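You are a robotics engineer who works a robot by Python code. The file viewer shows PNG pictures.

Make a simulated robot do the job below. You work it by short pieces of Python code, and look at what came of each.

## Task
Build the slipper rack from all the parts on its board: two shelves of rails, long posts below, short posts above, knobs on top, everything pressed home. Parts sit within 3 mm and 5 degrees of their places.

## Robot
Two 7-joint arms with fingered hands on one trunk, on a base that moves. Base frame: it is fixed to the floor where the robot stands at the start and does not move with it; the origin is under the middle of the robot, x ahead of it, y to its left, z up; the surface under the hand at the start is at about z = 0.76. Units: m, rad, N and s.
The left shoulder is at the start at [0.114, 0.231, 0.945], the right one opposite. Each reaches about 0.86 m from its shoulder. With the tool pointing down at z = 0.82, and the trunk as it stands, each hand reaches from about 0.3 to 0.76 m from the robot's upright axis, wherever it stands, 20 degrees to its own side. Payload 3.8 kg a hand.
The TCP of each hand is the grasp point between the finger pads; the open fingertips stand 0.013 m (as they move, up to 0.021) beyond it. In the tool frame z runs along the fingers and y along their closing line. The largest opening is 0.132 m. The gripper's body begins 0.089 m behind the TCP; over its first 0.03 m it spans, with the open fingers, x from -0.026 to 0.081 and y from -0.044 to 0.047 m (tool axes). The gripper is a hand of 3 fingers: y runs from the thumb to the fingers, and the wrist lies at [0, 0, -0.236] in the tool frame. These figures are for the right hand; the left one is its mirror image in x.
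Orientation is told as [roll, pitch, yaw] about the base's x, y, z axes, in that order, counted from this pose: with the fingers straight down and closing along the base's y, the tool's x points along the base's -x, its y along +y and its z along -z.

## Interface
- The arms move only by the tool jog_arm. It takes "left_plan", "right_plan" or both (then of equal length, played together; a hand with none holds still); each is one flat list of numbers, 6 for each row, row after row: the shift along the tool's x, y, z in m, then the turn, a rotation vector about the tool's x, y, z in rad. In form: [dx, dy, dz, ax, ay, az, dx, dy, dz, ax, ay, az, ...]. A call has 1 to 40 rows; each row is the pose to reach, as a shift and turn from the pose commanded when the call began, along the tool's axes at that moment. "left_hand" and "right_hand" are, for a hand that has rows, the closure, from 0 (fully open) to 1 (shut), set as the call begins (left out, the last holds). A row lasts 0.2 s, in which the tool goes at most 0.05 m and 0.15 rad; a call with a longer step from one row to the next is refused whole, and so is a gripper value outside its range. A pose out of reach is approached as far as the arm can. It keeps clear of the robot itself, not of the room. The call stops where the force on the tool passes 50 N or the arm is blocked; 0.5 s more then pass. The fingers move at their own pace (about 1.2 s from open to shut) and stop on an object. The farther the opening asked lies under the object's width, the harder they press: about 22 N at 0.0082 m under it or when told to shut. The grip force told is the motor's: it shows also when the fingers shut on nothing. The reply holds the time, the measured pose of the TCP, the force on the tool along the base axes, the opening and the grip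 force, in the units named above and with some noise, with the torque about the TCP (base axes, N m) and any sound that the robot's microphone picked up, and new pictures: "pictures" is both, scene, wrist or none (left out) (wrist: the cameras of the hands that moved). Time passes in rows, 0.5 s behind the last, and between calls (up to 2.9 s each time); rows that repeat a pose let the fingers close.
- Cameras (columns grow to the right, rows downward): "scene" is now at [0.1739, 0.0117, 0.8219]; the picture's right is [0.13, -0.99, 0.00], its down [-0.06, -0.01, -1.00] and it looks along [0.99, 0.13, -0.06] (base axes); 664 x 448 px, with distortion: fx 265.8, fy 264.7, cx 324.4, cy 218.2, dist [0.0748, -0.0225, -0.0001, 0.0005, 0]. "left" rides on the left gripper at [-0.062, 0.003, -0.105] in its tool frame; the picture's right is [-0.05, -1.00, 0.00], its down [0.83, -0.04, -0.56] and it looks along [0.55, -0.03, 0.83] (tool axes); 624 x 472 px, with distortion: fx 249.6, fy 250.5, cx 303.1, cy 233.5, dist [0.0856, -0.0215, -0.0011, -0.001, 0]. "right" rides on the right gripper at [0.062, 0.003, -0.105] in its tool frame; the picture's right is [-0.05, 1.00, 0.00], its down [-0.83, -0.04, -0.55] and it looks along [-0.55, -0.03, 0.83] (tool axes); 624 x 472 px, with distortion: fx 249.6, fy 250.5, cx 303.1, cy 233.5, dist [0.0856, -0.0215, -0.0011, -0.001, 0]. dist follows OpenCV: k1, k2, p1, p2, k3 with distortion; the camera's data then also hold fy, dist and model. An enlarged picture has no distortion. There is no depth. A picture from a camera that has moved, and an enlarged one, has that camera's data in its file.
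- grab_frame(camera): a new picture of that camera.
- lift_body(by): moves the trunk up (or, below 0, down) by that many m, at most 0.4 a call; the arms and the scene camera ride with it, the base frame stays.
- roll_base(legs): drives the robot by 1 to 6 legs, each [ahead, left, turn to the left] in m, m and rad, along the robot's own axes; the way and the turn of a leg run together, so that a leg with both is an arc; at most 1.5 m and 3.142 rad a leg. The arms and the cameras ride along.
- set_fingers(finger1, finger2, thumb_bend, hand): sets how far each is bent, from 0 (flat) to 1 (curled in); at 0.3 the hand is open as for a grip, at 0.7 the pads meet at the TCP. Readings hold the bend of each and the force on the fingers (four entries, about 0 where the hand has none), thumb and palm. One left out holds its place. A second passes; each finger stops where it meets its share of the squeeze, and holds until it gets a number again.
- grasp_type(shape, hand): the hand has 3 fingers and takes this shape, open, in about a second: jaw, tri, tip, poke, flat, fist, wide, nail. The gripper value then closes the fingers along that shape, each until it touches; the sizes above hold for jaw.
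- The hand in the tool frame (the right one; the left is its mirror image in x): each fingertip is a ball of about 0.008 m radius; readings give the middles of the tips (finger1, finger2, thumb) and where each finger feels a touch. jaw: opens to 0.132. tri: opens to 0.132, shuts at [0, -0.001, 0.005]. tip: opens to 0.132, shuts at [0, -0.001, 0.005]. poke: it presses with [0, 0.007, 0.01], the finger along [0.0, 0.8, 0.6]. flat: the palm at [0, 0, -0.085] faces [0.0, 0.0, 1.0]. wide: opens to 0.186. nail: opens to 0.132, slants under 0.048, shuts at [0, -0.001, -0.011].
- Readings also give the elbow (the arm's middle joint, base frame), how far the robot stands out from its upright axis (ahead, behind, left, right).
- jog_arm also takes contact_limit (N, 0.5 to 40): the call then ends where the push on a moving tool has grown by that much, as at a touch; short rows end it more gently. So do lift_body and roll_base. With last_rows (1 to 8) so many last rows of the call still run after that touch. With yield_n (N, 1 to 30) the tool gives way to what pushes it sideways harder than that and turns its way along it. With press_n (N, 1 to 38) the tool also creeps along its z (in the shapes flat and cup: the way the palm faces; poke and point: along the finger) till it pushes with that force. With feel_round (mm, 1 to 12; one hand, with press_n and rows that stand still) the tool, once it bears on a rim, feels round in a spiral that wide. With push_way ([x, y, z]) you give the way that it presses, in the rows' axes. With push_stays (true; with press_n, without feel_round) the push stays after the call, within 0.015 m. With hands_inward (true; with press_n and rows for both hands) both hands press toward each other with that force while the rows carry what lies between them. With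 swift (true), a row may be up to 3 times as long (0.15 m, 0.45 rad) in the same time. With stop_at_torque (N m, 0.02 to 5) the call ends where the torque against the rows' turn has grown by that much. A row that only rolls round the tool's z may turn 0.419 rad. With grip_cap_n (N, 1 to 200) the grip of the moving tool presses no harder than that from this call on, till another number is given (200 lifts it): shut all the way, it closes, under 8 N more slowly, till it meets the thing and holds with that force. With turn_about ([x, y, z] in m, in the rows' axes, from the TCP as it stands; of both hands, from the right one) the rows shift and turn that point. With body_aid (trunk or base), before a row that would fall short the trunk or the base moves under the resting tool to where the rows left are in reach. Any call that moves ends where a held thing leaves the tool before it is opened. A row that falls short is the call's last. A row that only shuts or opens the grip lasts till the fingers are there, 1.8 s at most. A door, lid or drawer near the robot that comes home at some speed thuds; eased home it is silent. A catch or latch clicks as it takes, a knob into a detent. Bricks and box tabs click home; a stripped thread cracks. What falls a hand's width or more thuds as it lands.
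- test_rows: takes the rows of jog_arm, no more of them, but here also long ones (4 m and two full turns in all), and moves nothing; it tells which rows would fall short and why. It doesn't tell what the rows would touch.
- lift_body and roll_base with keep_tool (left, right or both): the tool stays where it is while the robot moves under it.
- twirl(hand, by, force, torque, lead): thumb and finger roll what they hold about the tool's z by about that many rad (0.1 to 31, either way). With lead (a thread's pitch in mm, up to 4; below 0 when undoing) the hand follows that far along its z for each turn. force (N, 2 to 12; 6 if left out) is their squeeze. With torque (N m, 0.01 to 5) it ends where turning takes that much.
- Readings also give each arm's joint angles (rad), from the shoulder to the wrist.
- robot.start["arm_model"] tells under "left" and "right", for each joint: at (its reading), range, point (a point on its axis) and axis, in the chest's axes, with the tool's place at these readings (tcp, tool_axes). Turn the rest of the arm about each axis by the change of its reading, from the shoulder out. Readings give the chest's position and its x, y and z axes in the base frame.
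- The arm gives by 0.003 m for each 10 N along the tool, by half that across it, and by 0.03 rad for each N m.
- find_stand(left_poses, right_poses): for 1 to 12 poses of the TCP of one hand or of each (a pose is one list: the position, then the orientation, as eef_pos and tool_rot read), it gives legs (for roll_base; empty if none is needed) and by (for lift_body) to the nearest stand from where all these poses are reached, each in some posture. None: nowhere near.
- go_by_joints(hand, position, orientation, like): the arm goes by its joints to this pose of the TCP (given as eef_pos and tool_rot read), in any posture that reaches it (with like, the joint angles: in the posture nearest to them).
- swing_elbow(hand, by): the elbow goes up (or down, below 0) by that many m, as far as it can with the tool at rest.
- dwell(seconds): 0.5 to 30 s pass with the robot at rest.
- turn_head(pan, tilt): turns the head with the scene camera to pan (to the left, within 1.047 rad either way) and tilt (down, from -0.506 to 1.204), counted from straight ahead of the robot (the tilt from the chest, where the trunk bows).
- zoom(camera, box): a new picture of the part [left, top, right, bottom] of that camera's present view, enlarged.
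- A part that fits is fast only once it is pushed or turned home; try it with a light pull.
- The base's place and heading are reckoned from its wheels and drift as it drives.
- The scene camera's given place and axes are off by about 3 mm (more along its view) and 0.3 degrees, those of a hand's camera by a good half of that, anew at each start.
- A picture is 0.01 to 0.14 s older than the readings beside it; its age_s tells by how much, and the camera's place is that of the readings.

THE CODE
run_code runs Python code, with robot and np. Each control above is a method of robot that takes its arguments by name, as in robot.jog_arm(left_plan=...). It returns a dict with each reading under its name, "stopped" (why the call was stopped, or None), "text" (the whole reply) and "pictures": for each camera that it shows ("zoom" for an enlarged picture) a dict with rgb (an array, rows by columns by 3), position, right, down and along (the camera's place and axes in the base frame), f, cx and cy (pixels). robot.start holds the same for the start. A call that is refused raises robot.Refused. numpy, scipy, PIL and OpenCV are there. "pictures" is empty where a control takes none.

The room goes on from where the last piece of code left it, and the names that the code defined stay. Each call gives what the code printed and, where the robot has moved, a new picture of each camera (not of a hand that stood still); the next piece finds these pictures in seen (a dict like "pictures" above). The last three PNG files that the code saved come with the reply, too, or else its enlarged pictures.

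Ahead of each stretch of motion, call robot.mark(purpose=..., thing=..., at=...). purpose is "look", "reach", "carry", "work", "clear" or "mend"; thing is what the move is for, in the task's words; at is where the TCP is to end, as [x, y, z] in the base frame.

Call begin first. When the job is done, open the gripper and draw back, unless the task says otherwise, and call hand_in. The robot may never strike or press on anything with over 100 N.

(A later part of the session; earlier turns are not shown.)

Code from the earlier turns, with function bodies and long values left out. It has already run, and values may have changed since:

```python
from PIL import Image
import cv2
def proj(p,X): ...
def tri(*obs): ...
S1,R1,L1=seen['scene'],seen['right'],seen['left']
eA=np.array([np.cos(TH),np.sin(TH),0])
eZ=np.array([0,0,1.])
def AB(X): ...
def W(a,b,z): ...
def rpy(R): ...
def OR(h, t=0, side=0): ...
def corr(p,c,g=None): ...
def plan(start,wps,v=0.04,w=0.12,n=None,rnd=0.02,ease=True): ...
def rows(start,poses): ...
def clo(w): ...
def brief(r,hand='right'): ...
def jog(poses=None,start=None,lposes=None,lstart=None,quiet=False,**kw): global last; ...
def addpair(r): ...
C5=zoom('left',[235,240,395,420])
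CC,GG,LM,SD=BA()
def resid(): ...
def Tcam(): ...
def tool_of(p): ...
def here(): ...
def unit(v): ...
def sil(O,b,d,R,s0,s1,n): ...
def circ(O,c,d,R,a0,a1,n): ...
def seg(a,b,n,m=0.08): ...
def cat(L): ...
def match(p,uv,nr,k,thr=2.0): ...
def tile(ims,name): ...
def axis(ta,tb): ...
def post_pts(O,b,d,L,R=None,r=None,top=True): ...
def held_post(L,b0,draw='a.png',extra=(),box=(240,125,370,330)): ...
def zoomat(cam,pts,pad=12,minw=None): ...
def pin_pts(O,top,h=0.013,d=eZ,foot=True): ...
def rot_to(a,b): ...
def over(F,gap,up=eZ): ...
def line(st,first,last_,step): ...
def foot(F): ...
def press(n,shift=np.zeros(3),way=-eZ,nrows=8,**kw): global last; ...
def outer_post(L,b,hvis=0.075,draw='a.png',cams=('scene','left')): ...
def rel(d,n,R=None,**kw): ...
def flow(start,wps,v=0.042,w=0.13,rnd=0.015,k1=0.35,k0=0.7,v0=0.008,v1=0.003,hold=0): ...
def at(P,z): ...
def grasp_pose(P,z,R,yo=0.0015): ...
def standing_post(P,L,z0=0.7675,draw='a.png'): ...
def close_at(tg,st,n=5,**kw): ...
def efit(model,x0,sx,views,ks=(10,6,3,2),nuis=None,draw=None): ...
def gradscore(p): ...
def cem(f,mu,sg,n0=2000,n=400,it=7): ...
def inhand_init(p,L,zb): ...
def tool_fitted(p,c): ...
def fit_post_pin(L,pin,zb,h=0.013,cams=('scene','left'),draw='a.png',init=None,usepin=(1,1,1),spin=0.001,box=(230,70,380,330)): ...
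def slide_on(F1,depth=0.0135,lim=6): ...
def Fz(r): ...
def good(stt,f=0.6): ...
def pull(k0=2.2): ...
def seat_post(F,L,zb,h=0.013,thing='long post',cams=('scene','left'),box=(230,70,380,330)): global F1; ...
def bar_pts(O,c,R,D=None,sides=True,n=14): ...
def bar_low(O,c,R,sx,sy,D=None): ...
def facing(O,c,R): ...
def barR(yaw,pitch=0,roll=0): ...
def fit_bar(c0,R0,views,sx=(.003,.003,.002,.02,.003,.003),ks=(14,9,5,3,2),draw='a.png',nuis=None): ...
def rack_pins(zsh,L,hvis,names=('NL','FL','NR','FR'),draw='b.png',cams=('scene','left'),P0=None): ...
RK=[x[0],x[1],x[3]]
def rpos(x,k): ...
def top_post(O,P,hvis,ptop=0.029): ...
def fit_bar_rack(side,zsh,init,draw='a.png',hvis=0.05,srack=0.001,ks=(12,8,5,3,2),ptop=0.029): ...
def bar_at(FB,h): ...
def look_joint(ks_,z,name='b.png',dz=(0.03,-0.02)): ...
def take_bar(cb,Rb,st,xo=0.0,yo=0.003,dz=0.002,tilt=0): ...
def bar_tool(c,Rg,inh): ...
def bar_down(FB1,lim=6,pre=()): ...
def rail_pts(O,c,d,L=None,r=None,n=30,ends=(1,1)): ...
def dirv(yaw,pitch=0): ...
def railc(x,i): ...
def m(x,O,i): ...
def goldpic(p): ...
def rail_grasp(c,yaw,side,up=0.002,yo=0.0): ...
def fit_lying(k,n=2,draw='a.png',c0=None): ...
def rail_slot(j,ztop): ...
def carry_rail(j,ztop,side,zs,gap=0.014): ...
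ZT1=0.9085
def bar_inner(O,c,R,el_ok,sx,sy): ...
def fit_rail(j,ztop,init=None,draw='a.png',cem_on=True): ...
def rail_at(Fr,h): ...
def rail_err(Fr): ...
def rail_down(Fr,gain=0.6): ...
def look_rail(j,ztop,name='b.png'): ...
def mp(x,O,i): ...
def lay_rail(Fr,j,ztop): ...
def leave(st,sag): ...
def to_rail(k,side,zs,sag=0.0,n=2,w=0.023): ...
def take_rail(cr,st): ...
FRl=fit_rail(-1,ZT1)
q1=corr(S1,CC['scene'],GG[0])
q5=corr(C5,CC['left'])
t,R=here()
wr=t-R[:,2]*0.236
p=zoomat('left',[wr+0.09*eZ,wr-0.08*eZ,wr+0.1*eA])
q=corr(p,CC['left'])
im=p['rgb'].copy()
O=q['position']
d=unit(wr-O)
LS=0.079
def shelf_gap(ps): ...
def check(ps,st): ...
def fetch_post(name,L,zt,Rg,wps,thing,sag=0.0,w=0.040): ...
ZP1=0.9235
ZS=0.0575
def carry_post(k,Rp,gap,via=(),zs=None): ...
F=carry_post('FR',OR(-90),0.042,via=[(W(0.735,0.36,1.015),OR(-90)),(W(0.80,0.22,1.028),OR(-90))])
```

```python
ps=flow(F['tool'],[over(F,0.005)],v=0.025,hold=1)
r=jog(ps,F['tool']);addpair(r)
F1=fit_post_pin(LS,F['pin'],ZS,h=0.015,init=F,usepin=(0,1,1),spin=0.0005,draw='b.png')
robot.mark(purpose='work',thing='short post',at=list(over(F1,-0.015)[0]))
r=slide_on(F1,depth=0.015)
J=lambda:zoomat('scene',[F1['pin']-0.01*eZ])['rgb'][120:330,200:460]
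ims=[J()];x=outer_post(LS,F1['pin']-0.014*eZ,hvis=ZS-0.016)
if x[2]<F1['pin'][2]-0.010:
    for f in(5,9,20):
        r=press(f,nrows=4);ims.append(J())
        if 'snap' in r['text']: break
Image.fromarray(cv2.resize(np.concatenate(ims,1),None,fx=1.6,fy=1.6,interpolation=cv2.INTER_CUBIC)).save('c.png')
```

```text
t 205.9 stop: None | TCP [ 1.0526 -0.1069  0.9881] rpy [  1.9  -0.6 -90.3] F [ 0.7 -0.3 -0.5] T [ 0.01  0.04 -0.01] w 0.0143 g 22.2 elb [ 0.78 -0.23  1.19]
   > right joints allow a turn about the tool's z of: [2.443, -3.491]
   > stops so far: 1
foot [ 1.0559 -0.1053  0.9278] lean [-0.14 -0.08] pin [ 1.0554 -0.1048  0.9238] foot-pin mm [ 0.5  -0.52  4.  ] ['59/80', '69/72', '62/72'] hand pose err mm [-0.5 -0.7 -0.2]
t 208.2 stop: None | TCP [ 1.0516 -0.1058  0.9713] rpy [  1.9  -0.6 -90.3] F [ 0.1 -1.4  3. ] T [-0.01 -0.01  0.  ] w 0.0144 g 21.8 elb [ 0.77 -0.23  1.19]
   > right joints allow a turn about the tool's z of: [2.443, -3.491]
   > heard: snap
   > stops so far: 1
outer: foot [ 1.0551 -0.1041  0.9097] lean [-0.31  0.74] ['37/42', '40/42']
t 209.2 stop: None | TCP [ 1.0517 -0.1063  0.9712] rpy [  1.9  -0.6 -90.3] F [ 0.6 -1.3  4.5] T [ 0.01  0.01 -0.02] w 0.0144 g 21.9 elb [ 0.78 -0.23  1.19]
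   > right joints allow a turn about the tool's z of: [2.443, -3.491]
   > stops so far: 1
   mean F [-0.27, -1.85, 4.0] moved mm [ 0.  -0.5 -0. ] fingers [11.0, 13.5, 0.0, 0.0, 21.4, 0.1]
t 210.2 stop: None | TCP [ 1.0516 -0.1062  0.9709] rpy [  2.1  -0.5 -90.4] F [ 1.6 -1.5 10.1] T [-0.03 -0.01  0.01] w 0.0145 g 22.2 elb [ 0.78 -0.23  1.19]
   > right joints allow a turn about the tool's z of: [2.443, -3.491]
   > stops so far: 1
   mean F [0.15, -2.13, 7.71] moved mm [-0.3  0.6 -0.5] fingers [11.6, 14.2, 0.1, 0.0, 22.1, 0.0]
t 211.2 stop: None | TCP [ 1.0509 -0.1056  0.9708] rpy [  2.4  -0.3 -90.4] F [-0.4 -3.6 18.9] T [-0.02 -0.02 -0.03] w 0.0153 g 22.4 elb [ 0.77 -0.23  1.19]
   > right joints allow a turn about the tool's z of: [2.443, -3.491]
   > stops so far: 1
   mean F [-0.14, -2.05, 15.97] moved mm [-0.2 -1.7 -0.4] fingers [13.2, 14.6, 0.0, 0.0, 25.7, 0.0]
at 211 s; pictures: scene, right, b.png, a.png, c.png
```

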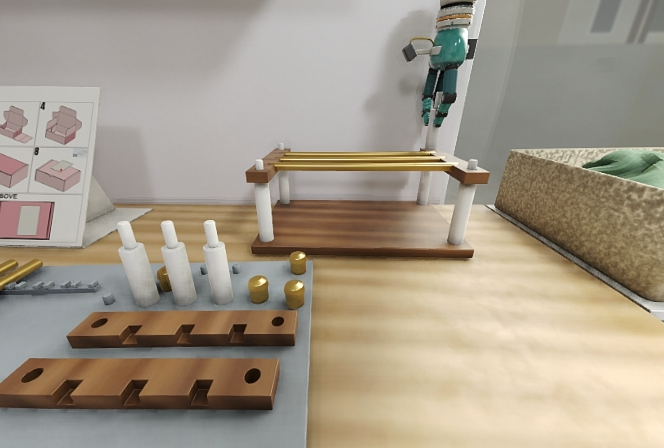

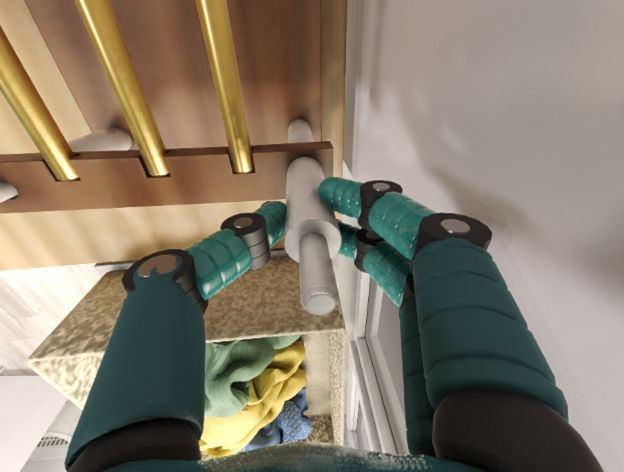

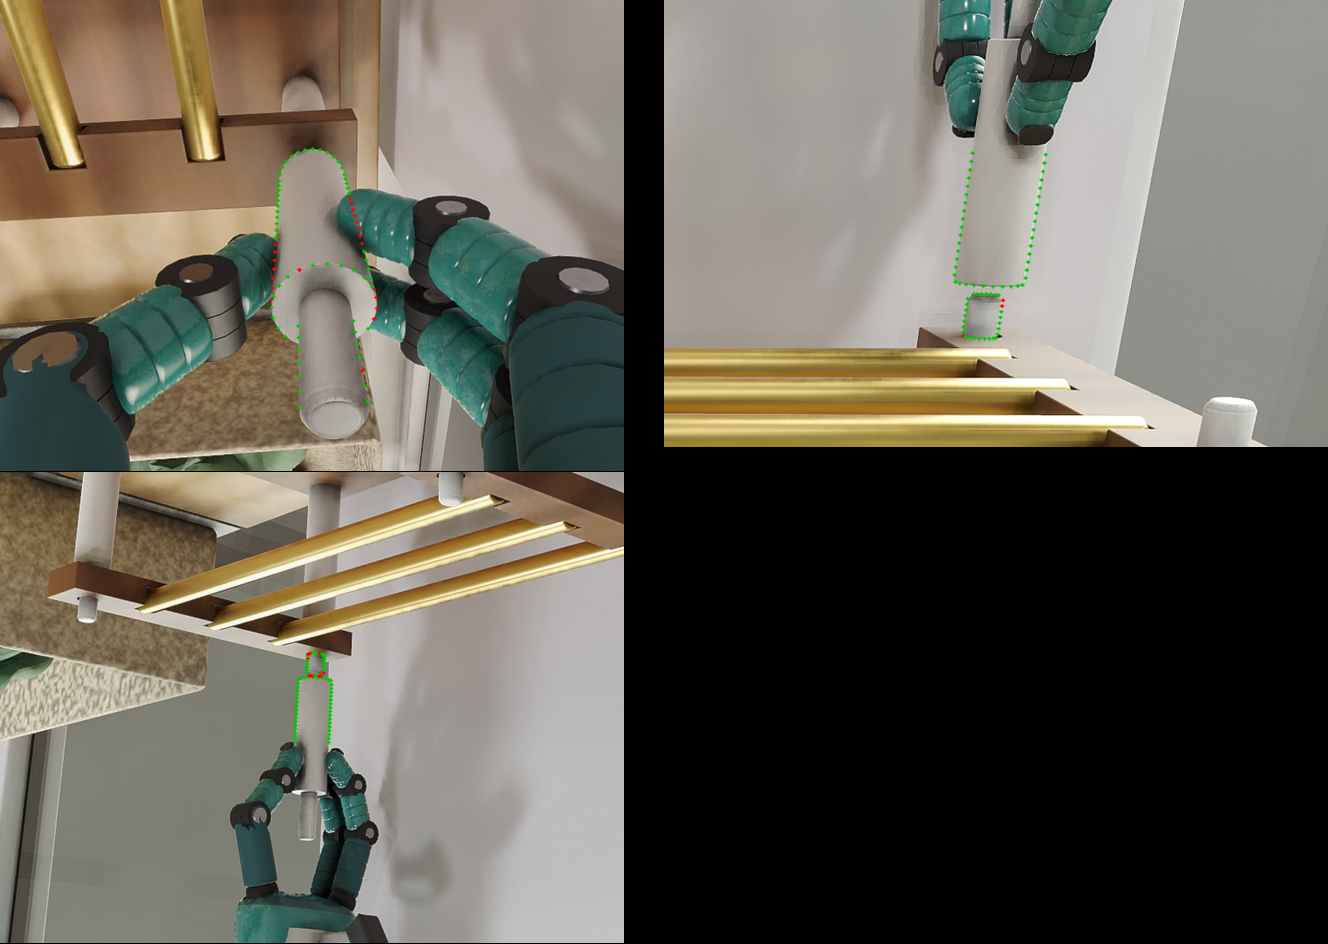

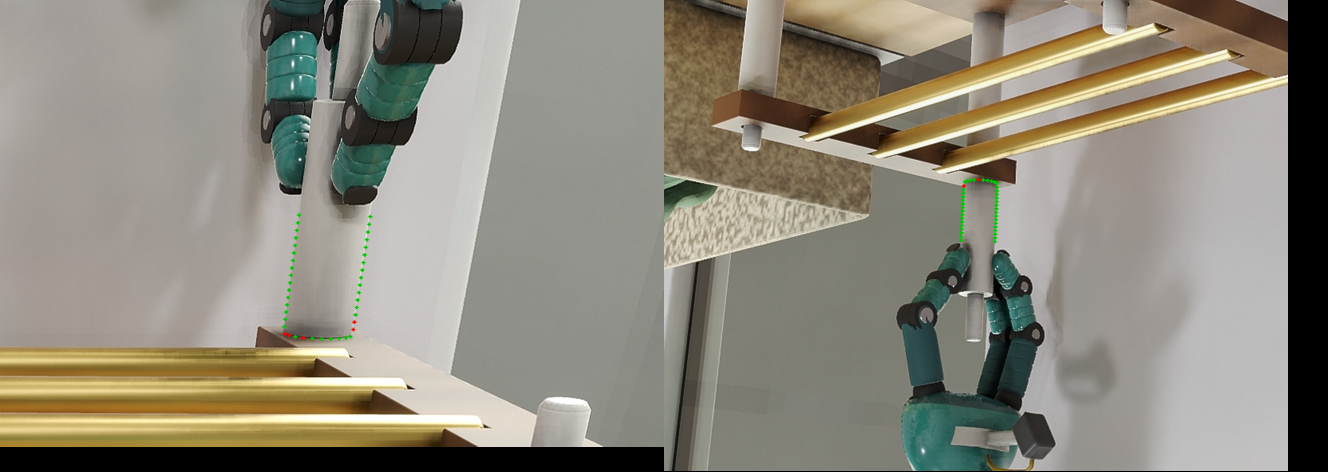

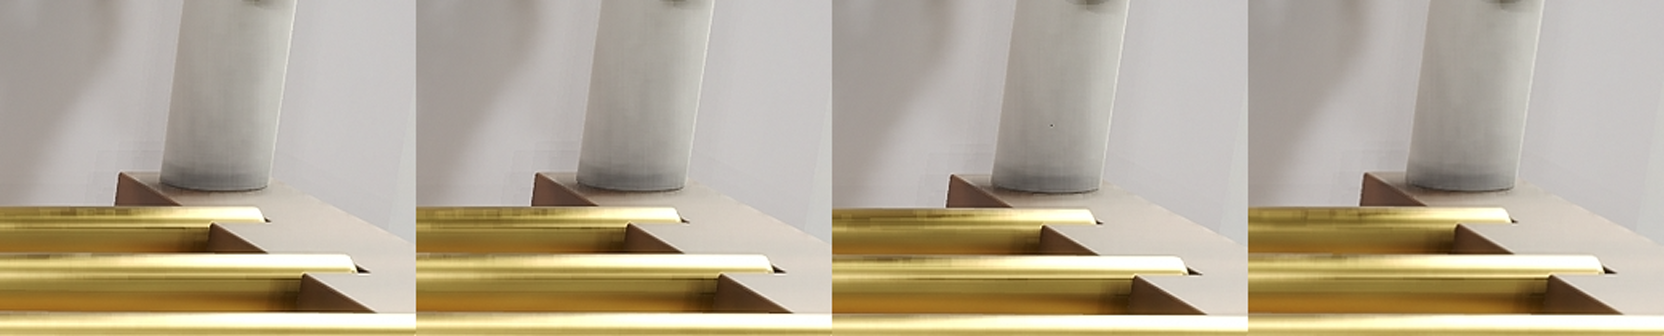

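```python
f=pull();x2=outer_post(LS,F1['pin']-0.015*eZ,hvis=ZS-0.016);print(f)
if f<=-1.8 and x2[2]<0.9115:
    fetch_post('s2',LS,0.825,OR(-90),lambda st:[(at(st[0],1.048),st[1]),(W(0.98,-0.02,1.046),OR(-90)),(W(0.80,0.22,0.99),OR(-90))],'short post',sag=-0.0015,w=0.042)
    F=carry_post('NR',OR(-90),0.042,via=[(W(0.73,0.31,1.0),OR(-90)),(W(0.78,0.15,1.028),OR(-90))]);print(F['bt'],F['dt'])
```

```text
t 212.2 stop: None | TCP [ 1.0514 -0.1061  0.9708] rpy [  2.1  -0.5 -90.4] F [ 2.3 -1.8  2.8] T [ 0.02 -0.02 -0.02] w 0.0154 g 22.2 elb [ 0.77 -0.24  1.19]
   > right joints allow a turn about the tool's z of: [2.443, -3.491]
   > stops so far: 1
t 212.6 stop: None | TCP [ 1.0517 -0.106   0.9711] rpy [  2.   -0.7 -90.4] F [-0.1 -1.3 -2.6] T [ 0.01 -0.05 -0.05] w 0.0153 g 22.0 elb [ 0.78 -0.23  1.19]
   > right joints allow a turn about the tool's z of: [2.443, -3.491]
   > stops so far: 1
outer: foot [ 1.058  -0.1052  0.908 ] lean [0.03 0.24] ['34/42', '41/42']
-2.6
26
t 218.0 stop: None | TCP [0.7174 0.343  0.8291] rpy [ -0.1  -0.2 -89.9] F [-0.4  0.4  0.8] T [-0.01  0.02  0.04] w 0.042 g 0.0 elb [0.78 0.05 1.08]
   > right joints allow a turn about the tool's z of: [1.222, -4.887]
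   > stops so far: 1
post [0.7235 0.3463 0.767 ] ['68/80']
error mm (tool) [ 0.9  2.5 -1. ]
t 219.5 stop: None | TCP [0.72   0.3451 0.8293] rpy [ -0.1  -0.2 -89.8] F [ 0.5 -0.4  0.9] T [-0.03 -0.02 -0.03] w 0.0142 g 22.3 elb [0.78 0.05 1.08]
   > right joints allow a turn about the tool's z of: [1.396, -4.712]
   > stops so far: 1
   tips [[0.0128, 0.0143, 0.005], [-0.0123, 0.0124, 0.0062], [0.0005, -0.0193, 0.0036]] [1.6, 1.7, 0.0, 0.1, 3.7, 0.1]
21 shelf gap 0.059878598269333165
t 224.1 stop: None | TCP [ 0.8627 -0.102   1.0259] rpy [ -0.1  -0.2 -89.8] F [ 1.5 -0.6 -0.9] T [-0.05  0.03  0.  ] w 0.0151 g 22.0 elb [ 0.67 -0.33  1.27]
   > right joints allow a turn about the tool's z of: [2.094, -4.014]
   > stops so far: 1
foot [ 0.8632 -0.1005  0.9657] lean [0.54 0.15] pin [ 0.8646 -0.1027  0.9235] foot-pin mm [-1.4   2.16 42.18] ['76/110', '70/72', '68/72'] hand pose err mm [ 0.3 -1.  -0.6]
[0.0004 0.0017 0.0607] [-0.0003  0.0091 -1.    ]
at 224 s; pictures: scene, right, a.png, c.png, b.png
```

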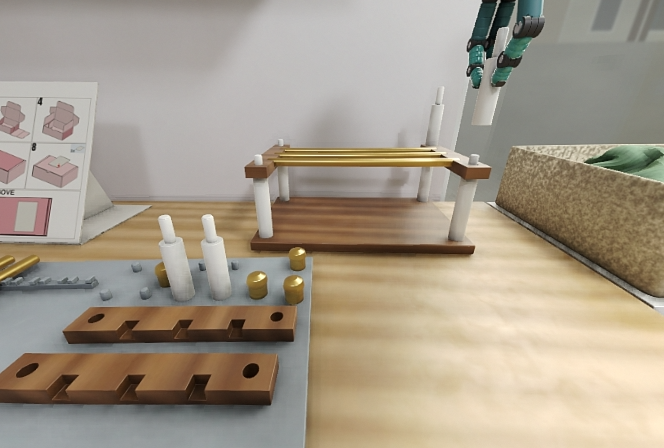

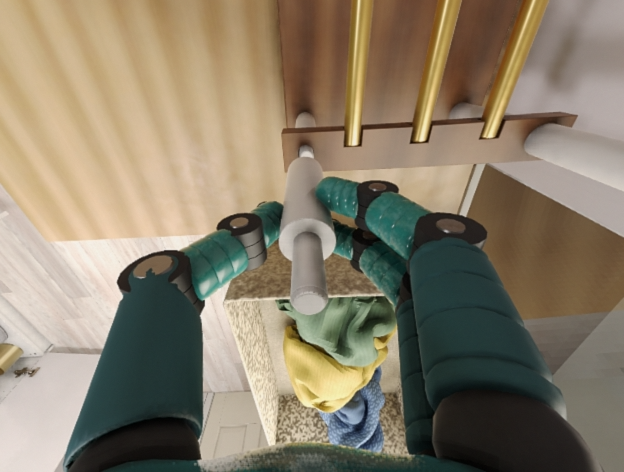

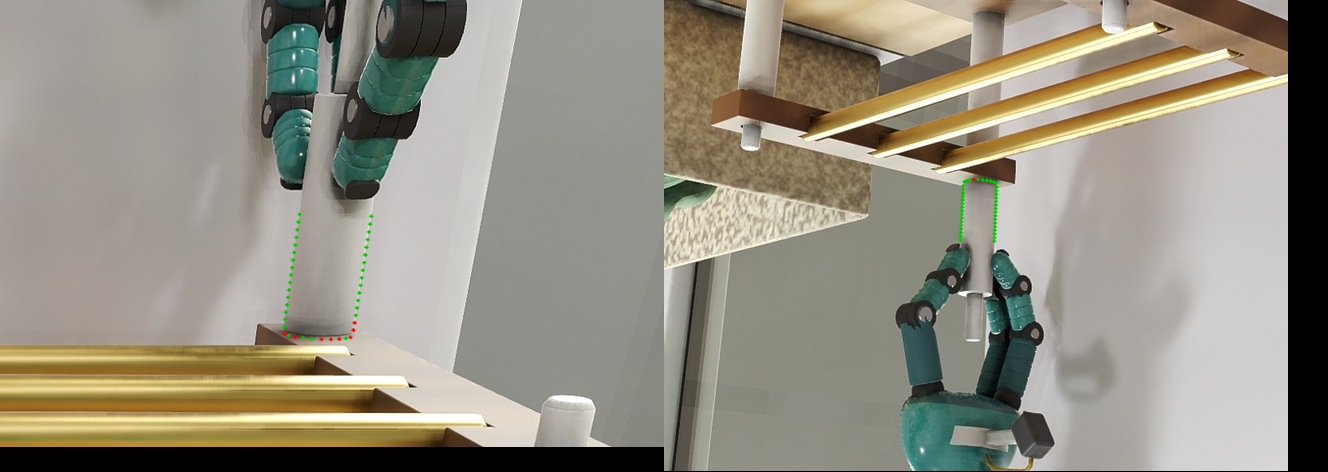

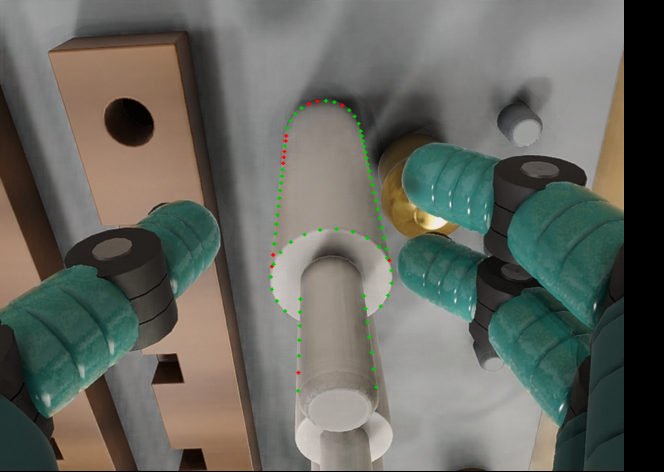

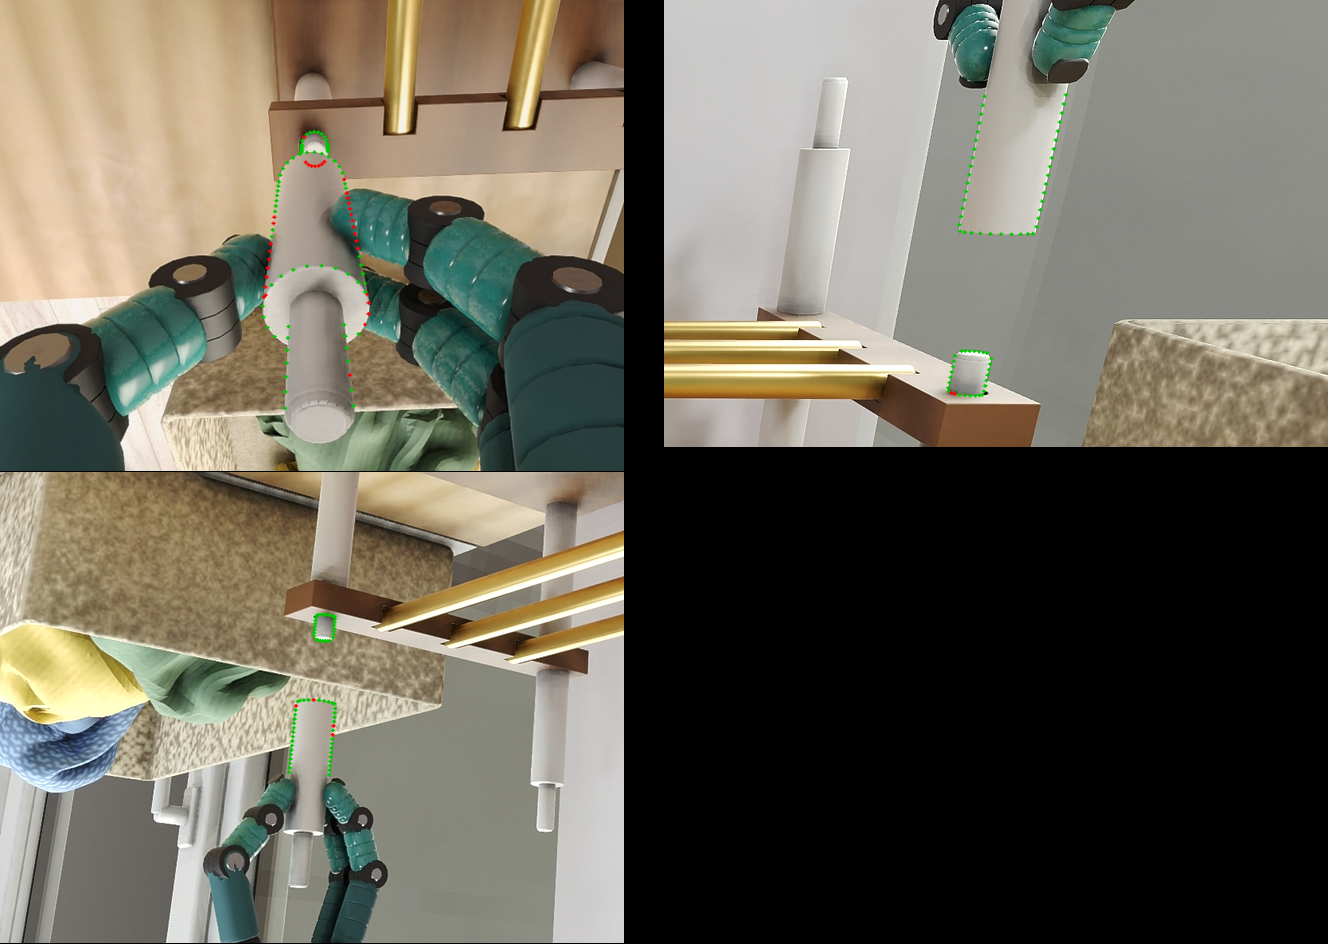

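```python
def seat_post(F,L,zb,h=0.015,thing='short post',fp=14):
    global F1
    ps=flow(F['tool'],[over(F,0.005)],v=0.025,hold=1);check(ps,F['tool'])
    r=jog(ps,F['tool']);addpair(r)
    F1=fit_post_pin(L,F['pin'],zb,h=h,init=F,usepin=(0,1,1),spin=0.0005,draw='b.png')
    if np.linalg.norm((F1['b']-F1['pin'])[:2])>0.004: print('check the fit');return False
    robot.mark(purpose='work',thing=thing,at=list(over(F1,-h)[0]))
    r=slide_on(F1,depth=h);snap='snap' in r['text']
    x=outer_post(L,F1['pin']-(h-0.001)*eZ,hvis=zb-0.016)
    if x[2]>F1['pin'][2]-h+0.004: print('not down');return False
    r=press(fp,shift=W(-x[3]*zb,-x[4]*zb,0)*0.6,nrows=5);snap|='snap' in r['text']
    x=outer_post(L,F1['pin']-h*eZ,hvis=zb-0.016)
    if not snap: print('no snap');return False
    f=pull(1.9);x2=outer_post(L,F1['pin']-h*eZ,hvis=zb-0.016)
    print('pull',f,'rise mm',(x2[2]-x[2])*1000);return f<=-1.8
ok=seat_post(F,LS,ZS);print(ok)
```

```text
t 225.4 stop: None | TCP [ 0.8642 -0.1056  0.9902] rpy [  0.5  -0.2 -89.9] F [-0.2  0.8  0.2] T [-0.04  0.01  0.01] w 0.0151 g 21.6 elb [ 0.67 -0.33  1.27]
   > right joints allow a turn about the tool's z of: [2.094, -3.84]
   > stops so far: 1
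foot [ 0.8653 -0.1038  0.9295] lean [0.18 0.15] pin [ 0.8646 -0.1027  0.9235] foot-pin mm [ 0.7  -1.15  6.04] ['59/80', '71/72', '61/72'] hand pose err mm [ 0.6 -0.4 -0.6]
t 227.7 stop: None | TCP [ 0.8637 -0.1034  0.9699] rpy [  1.    0.5 -89.9] F [-0.6 -1.6  3.7] T [-0.01 -0.    0.  ] w 0.0151 g 22.0 elb [ 0.67 -0.32  1.27]
   > right joints allow a turn about the tool's z of: [2.094, -3.84]
   > heard: snap
   > stops so far: 1
outer: foot [ 0.8681 -0.1041  0.9089] lean [0.74 0.02] ['39/42', '37/42']
t 228.9 stop: None | TCP [ 0.8631 -0.1034  0.9691] rpy [  1.2   0.3 -89.9] F [-0.4 -2.4 13.9] T [-0.04  0.01 -0.02] w 0.0154 g 22.0 elb [ 0.67 -0.33  1.27]
   > right joints allow a turn about the tool's z of: [2.094, -3.84]
   > stops so far: 1
   mean F [-1.22, -1.81, 12.35] moved mm [ 0.8  0.  -0.7] fingers [11.1, 13.4, 0.0, 0.0, 22.8, 0.0]
outer: foot [ 0.8677 -0.1039  0.9091] lean [0.52 0.18] ['41/42', '38/42']
t 229.8 stop: None | TCP [ 0.863  -0.1041  0.9692] rpy [  1.    0.2 -89.8] F [ 0.2 -2.1 -3.4] T [-0.06 -0.01  0.01] w 0.0149 g 21.9 elb [ 0.67 -0.33  1.27]
   > right joints allow a turn about the tool's z of: [2.094, -3.84]
   > stops so far: 1
outer: foot [ 0.8651 -0.1026  0.9097] lean [0.44 0.06] ['41/42', '38/42']
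pull -3.4 rise mm 0.5155381382253577
True
at 230 s; pictures: scene, right, b.png, a.png
```

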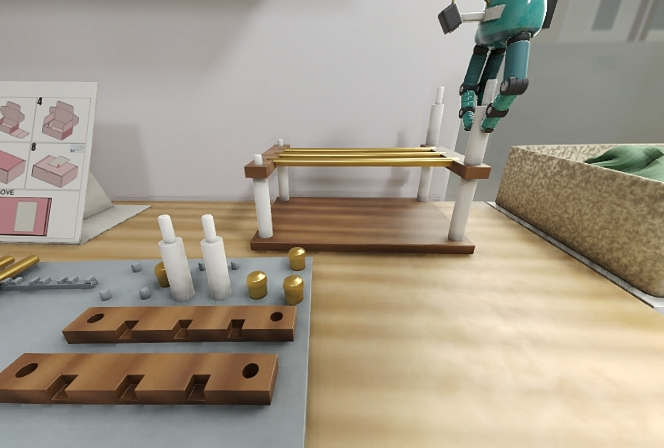

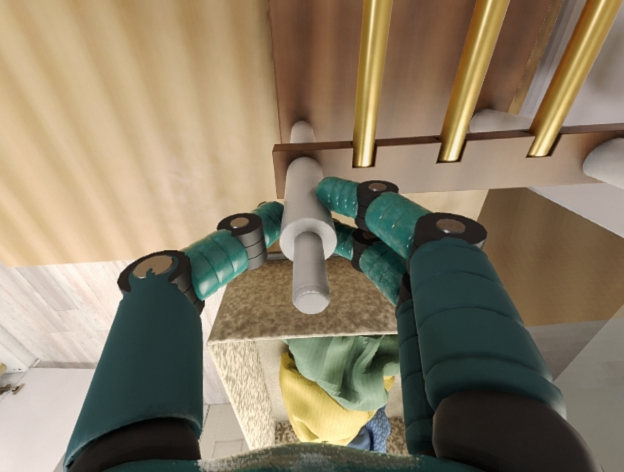

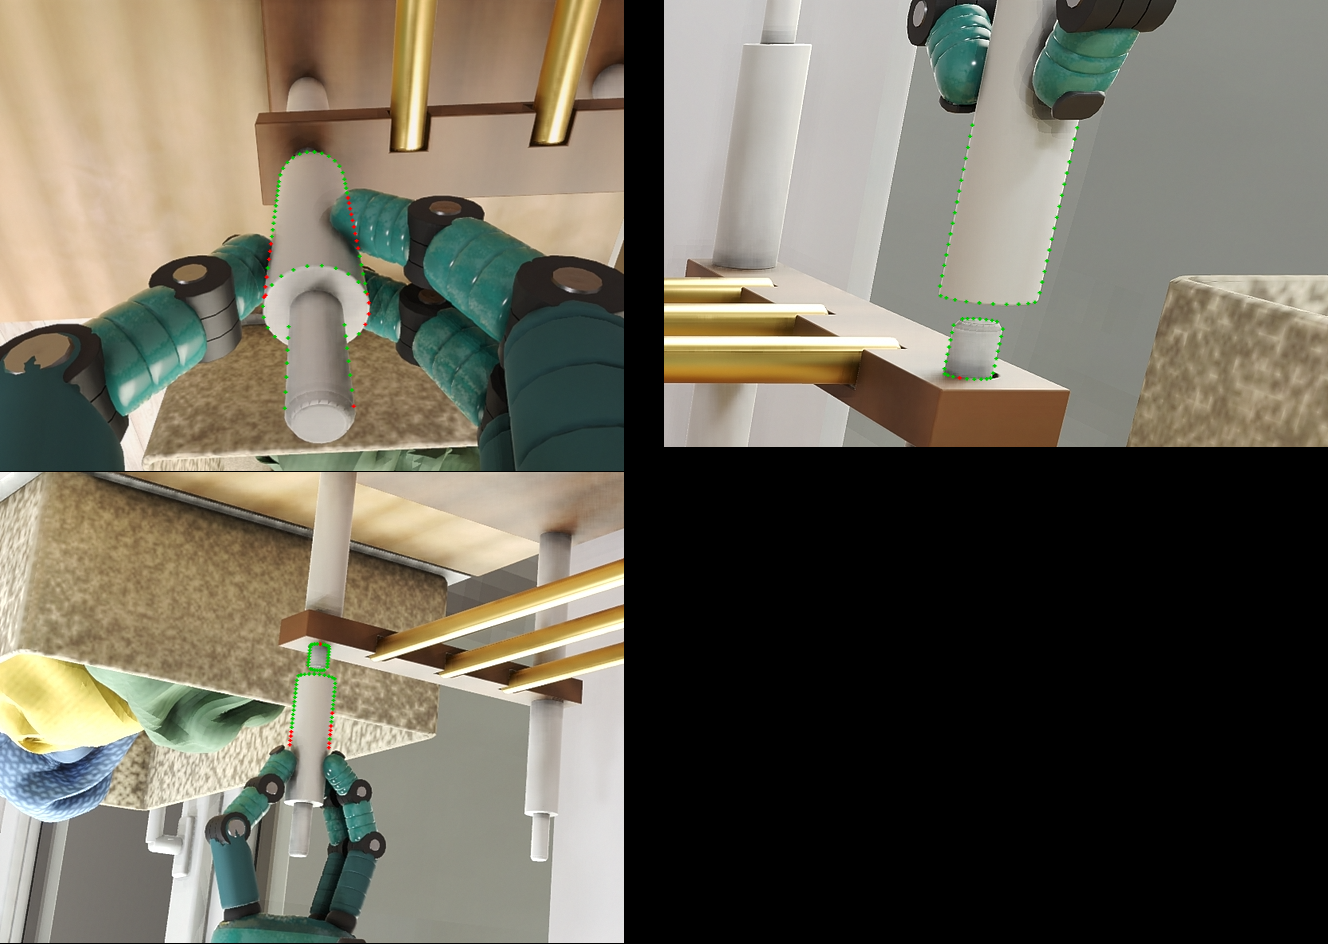

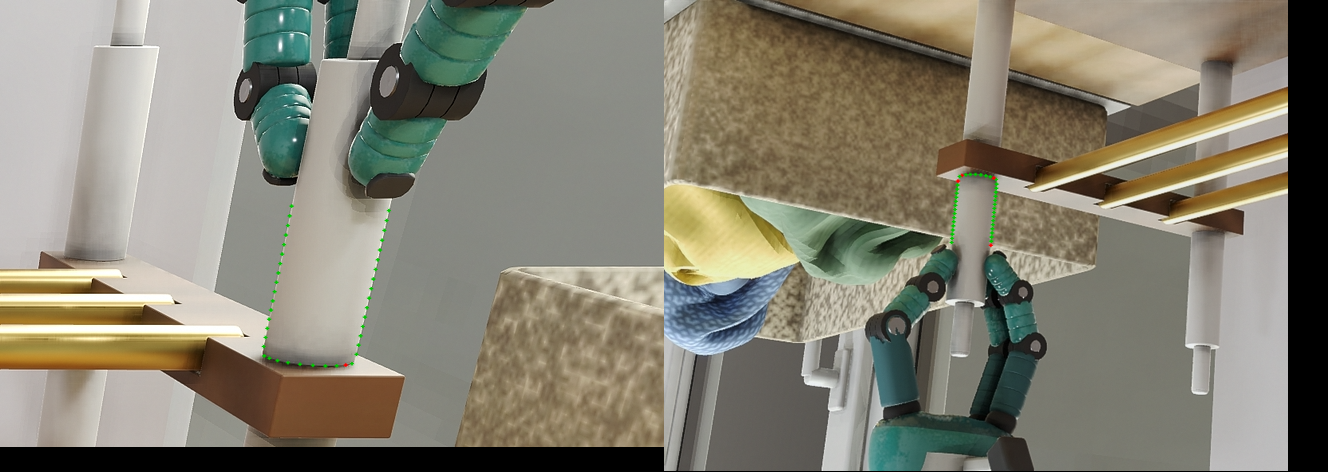

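```python
fetch_post('s4',LS,0.825,OR(90,18),lambda st:[(at(st[0],1.048),st[1]),(W(0.81,0.0,1.035),OR(-45)),(W(0.76,0.13,0.985),OR(25,8))],'short post',sag=-0.0015,w=0.042)
F=carry_post('FL',OR(45,18),0.022,via=[(W(0.745,0.25,1.0),OR(84,18)),(W(0.85,0.24,1.012),OR(68,18))]);print(F['bt'],F['dt'])
```

```text
36
t 237.4 stop: None | TCP [0.7268 0.2522 0.8282] rpy [  0.2 -18.   89.5] F [-0.2 -0.4  0.8] T [-0.   -0.02  0.02] w 0.0424 g 0.1 elb [ 0.81 -0.11  1.07]
   > right joints allow a turn about the tool's z of: [4.538, -1.92]
   > stops so far: 1
post [0.7242 0.2538 0.7681] ['70/80']
error mm (tool) [ 1.   0.1 -1.7]
t 238.8 stop: None | TCP [0.7278 0.2504 0.8303] rpy [  0.2 -18.2  89.6] F [-0.1  0.6  0.2] T [-0.02 -0.03  0.01] w 0.0154 g 10.7 elb [ 0.81 -0.11  1.07]
   > right joints allow a turn about the tool's z of: [4.538, -1.92]
   > stops so far: 1
   tips [[0.0124, 0.0158, 0.0058], [-0.0124, 0.0152, 0.0065], [-0.0002, -0.0187, 0.005]] [0.3, 0.8, 0.0, 0.1, 0.9, 0.1]
18 shelf gap 0.057893380554676445
t 242.6 stop: None | TCP [1.0576 0.2228 1.008 ] rpy [ -0.2 -17.9  45. ] F [ 0.7 -0.7  0. ] T [-0.    0.04  0.04] w 0.0147 g 22.0 elb [ 0.81 -0.04  1.16]
   > right joints allow a turn about the tool's z of: [4.363, -1.571]
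   > stops so far: 1
foot [1.0593 0.2283 0.9478] lean [-2.81 -0.56] pin [1.0578 0.2255 0.9236] foot-pin mm [ 1.5   2.77 24.12] ['83/110', '72/72', '70/72'] hand pose err mm [ 1.  -1.  -0.2]
[0.0143 0.0012 0.0598] [-0.2693  0.0253 -0.9627]
at 243 s; pictures: scene, right, c.png, b.png
```

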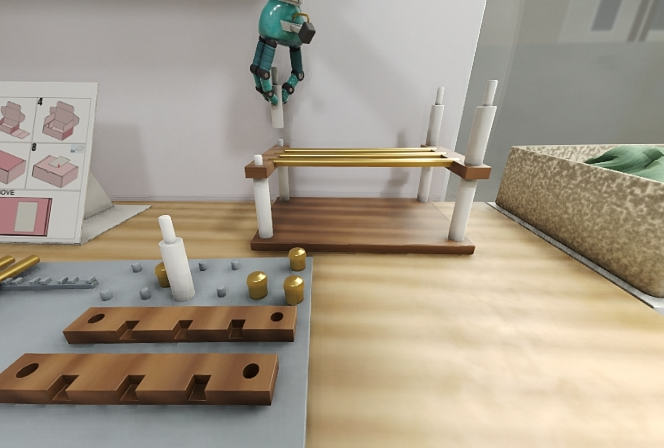

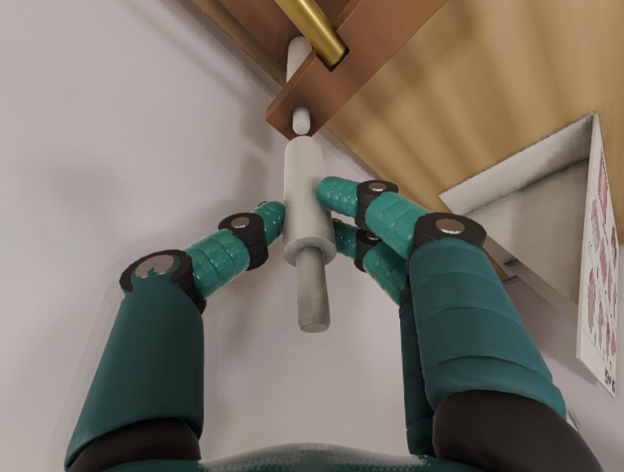

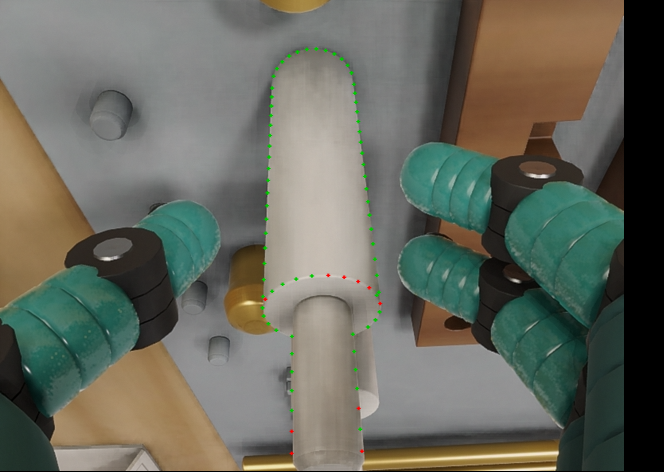

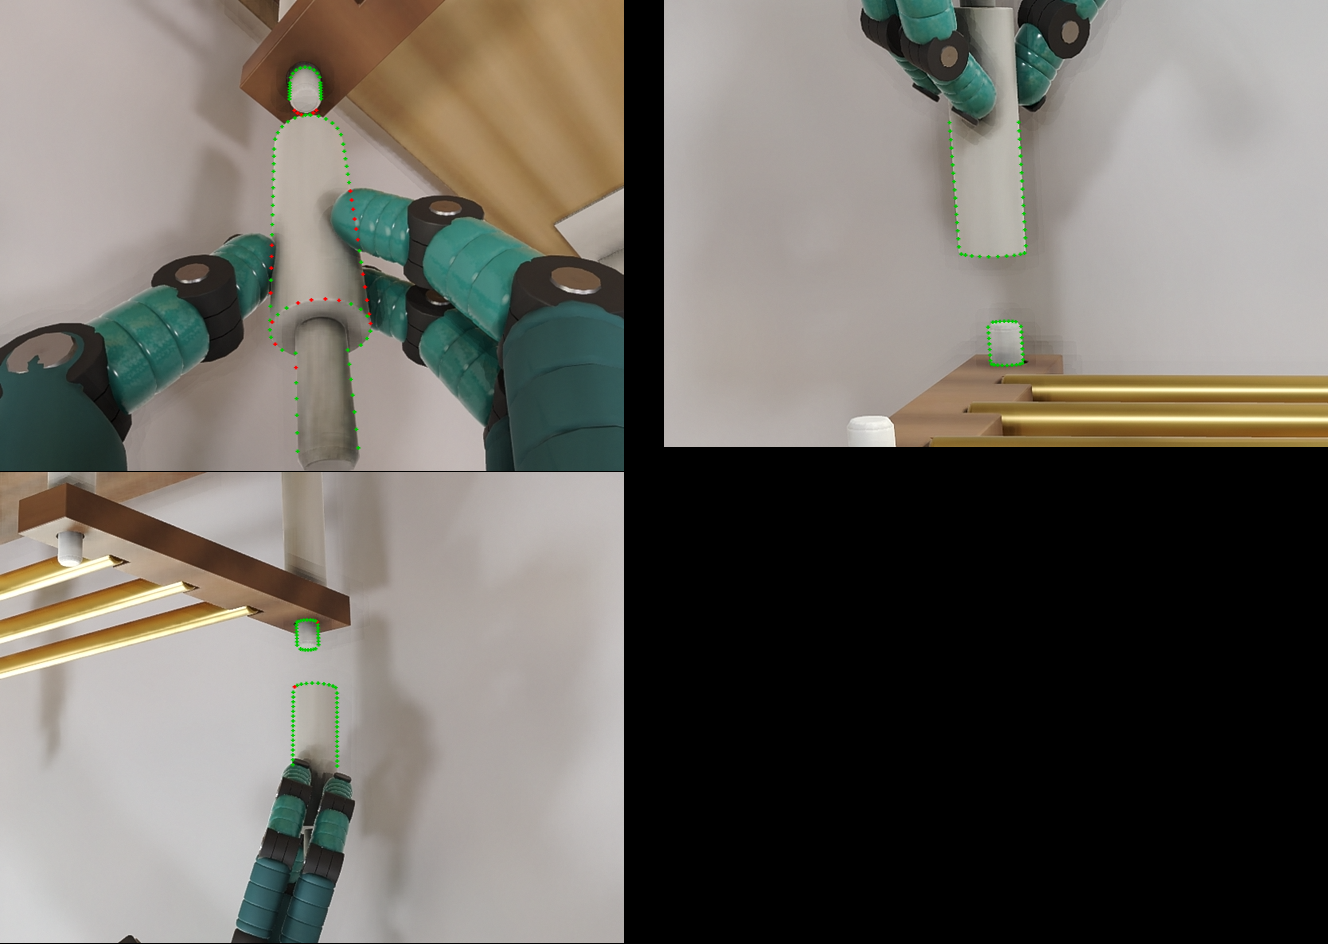

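```python
ok=seat_post(F,LS,ZS);print(ok)
```

```text
t 243.6 stop: None | TCP [1.0575 0.2209 0.9898] rpy [  1.4 -15.5  44.7] F [-0.2  0.2 -0.9] T [ 0.   -0.01  0.01] w 0.0147 g 22.7 elb [ 0.81 -0.03  1.16]
   > right joints allow a turn about the tool's z of: [4.538, -1.396]
   > stops so far: 1
foot [1.0574 0.2258 0.9294] lean [ 0.06 -0.18] pin [1.0578 0.2256 0.9238] foot-pin mm [-0.35  0.24  5.67] ['56/80', '69/72', '62/72'] hand pose err mm [ 0.7 -0.8  0.9]
t 245.6 stop: None | TCP [1.0575 0.2207 0.9717] rpy [  1.4 -15.6  44.7] F [ 0.2 -0.2  2.7] T [ 0.   -0.03  0.  ] w 0.0147 g 22.2 elb [ 0.81 -0.04  1.15]
   > right joints allow a turn about the tool's z of: [4.538, -1.396]
   > stops so far: 1
outer: foot [1.0559 0.2255 0.9111] lean [-0.7  -0.39] ['41/42', '34/42']
t 246.8 stop: None | TCP [1.0582 0.2215 0.9696] rpy [  1.5 -16.   44.6] F [-0.4 -0.8 13.8] T [-0.05  0.07  0.03] w 0.0145 g 21.8 elb [ 0.81 -0.04  1.15]
   > right joints allow a turn about the tool's z of: [4.538, -1.396]
   > heard: snap
   > stops so far: 1
   mean F [-0.58, -0.36, 11.08] moved mm [ 0.4  2.1 -1.4] fingers [13.4, 10.9, 0.0, 0.0, 22.6, 0.0]
outer: foot [1.0556 0.2259 0.9102] lean [-0.55  0.02] ['42/42', '25/42']
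t 247.7 stop: None | TCP [1.0582 0.2211 0.9701] rpy [  1.5 -15.5  44.8] F [-0.5 -0.2  1.9] T [-0.01 -0.    0.01] w 0.0145 g 22.4 elb [ 0.81 -0.04  1.15]
   > right joints allow a turn about the tool's z of: [4.538, -1.396]
   > stops so far: 1
t 248.2 stop: None | TCP [1.0577 0.2209 0.9712] rpy [  1.5 -15.4  44.8] F [-0.7  2.  -1.7] T [-0.03 -0.03 -0.01] w 0.0145 g 22.3 elb [ 0.81 -0.04  1.15]
   > right joints allow a turn about the tool's z of: [4.538, -1.396]
   > stops so far: 1
t 248.7 stop: None | TCP [1.0581 0.221  0.9714] rpy [  1.5 -15.3  44.7] F [-2.9  0.9 -4.9] T [-0.05  0.    0.03] w 0.0147 g 21.8 elb [ 0.81 -0.03  1.15]
   > right joints allow a turn about the tool's z of: [4.538, -1.396]
   > stops so far: 1
outer: foot [1.0557 0.2257 0.9102] lean [-0.24 -0.06] ['42/42', '38/42']
pull -4.9 rise mm -0.021424787833734804
True
at 249 s; pictures: scene, right, b.png, a.png
```

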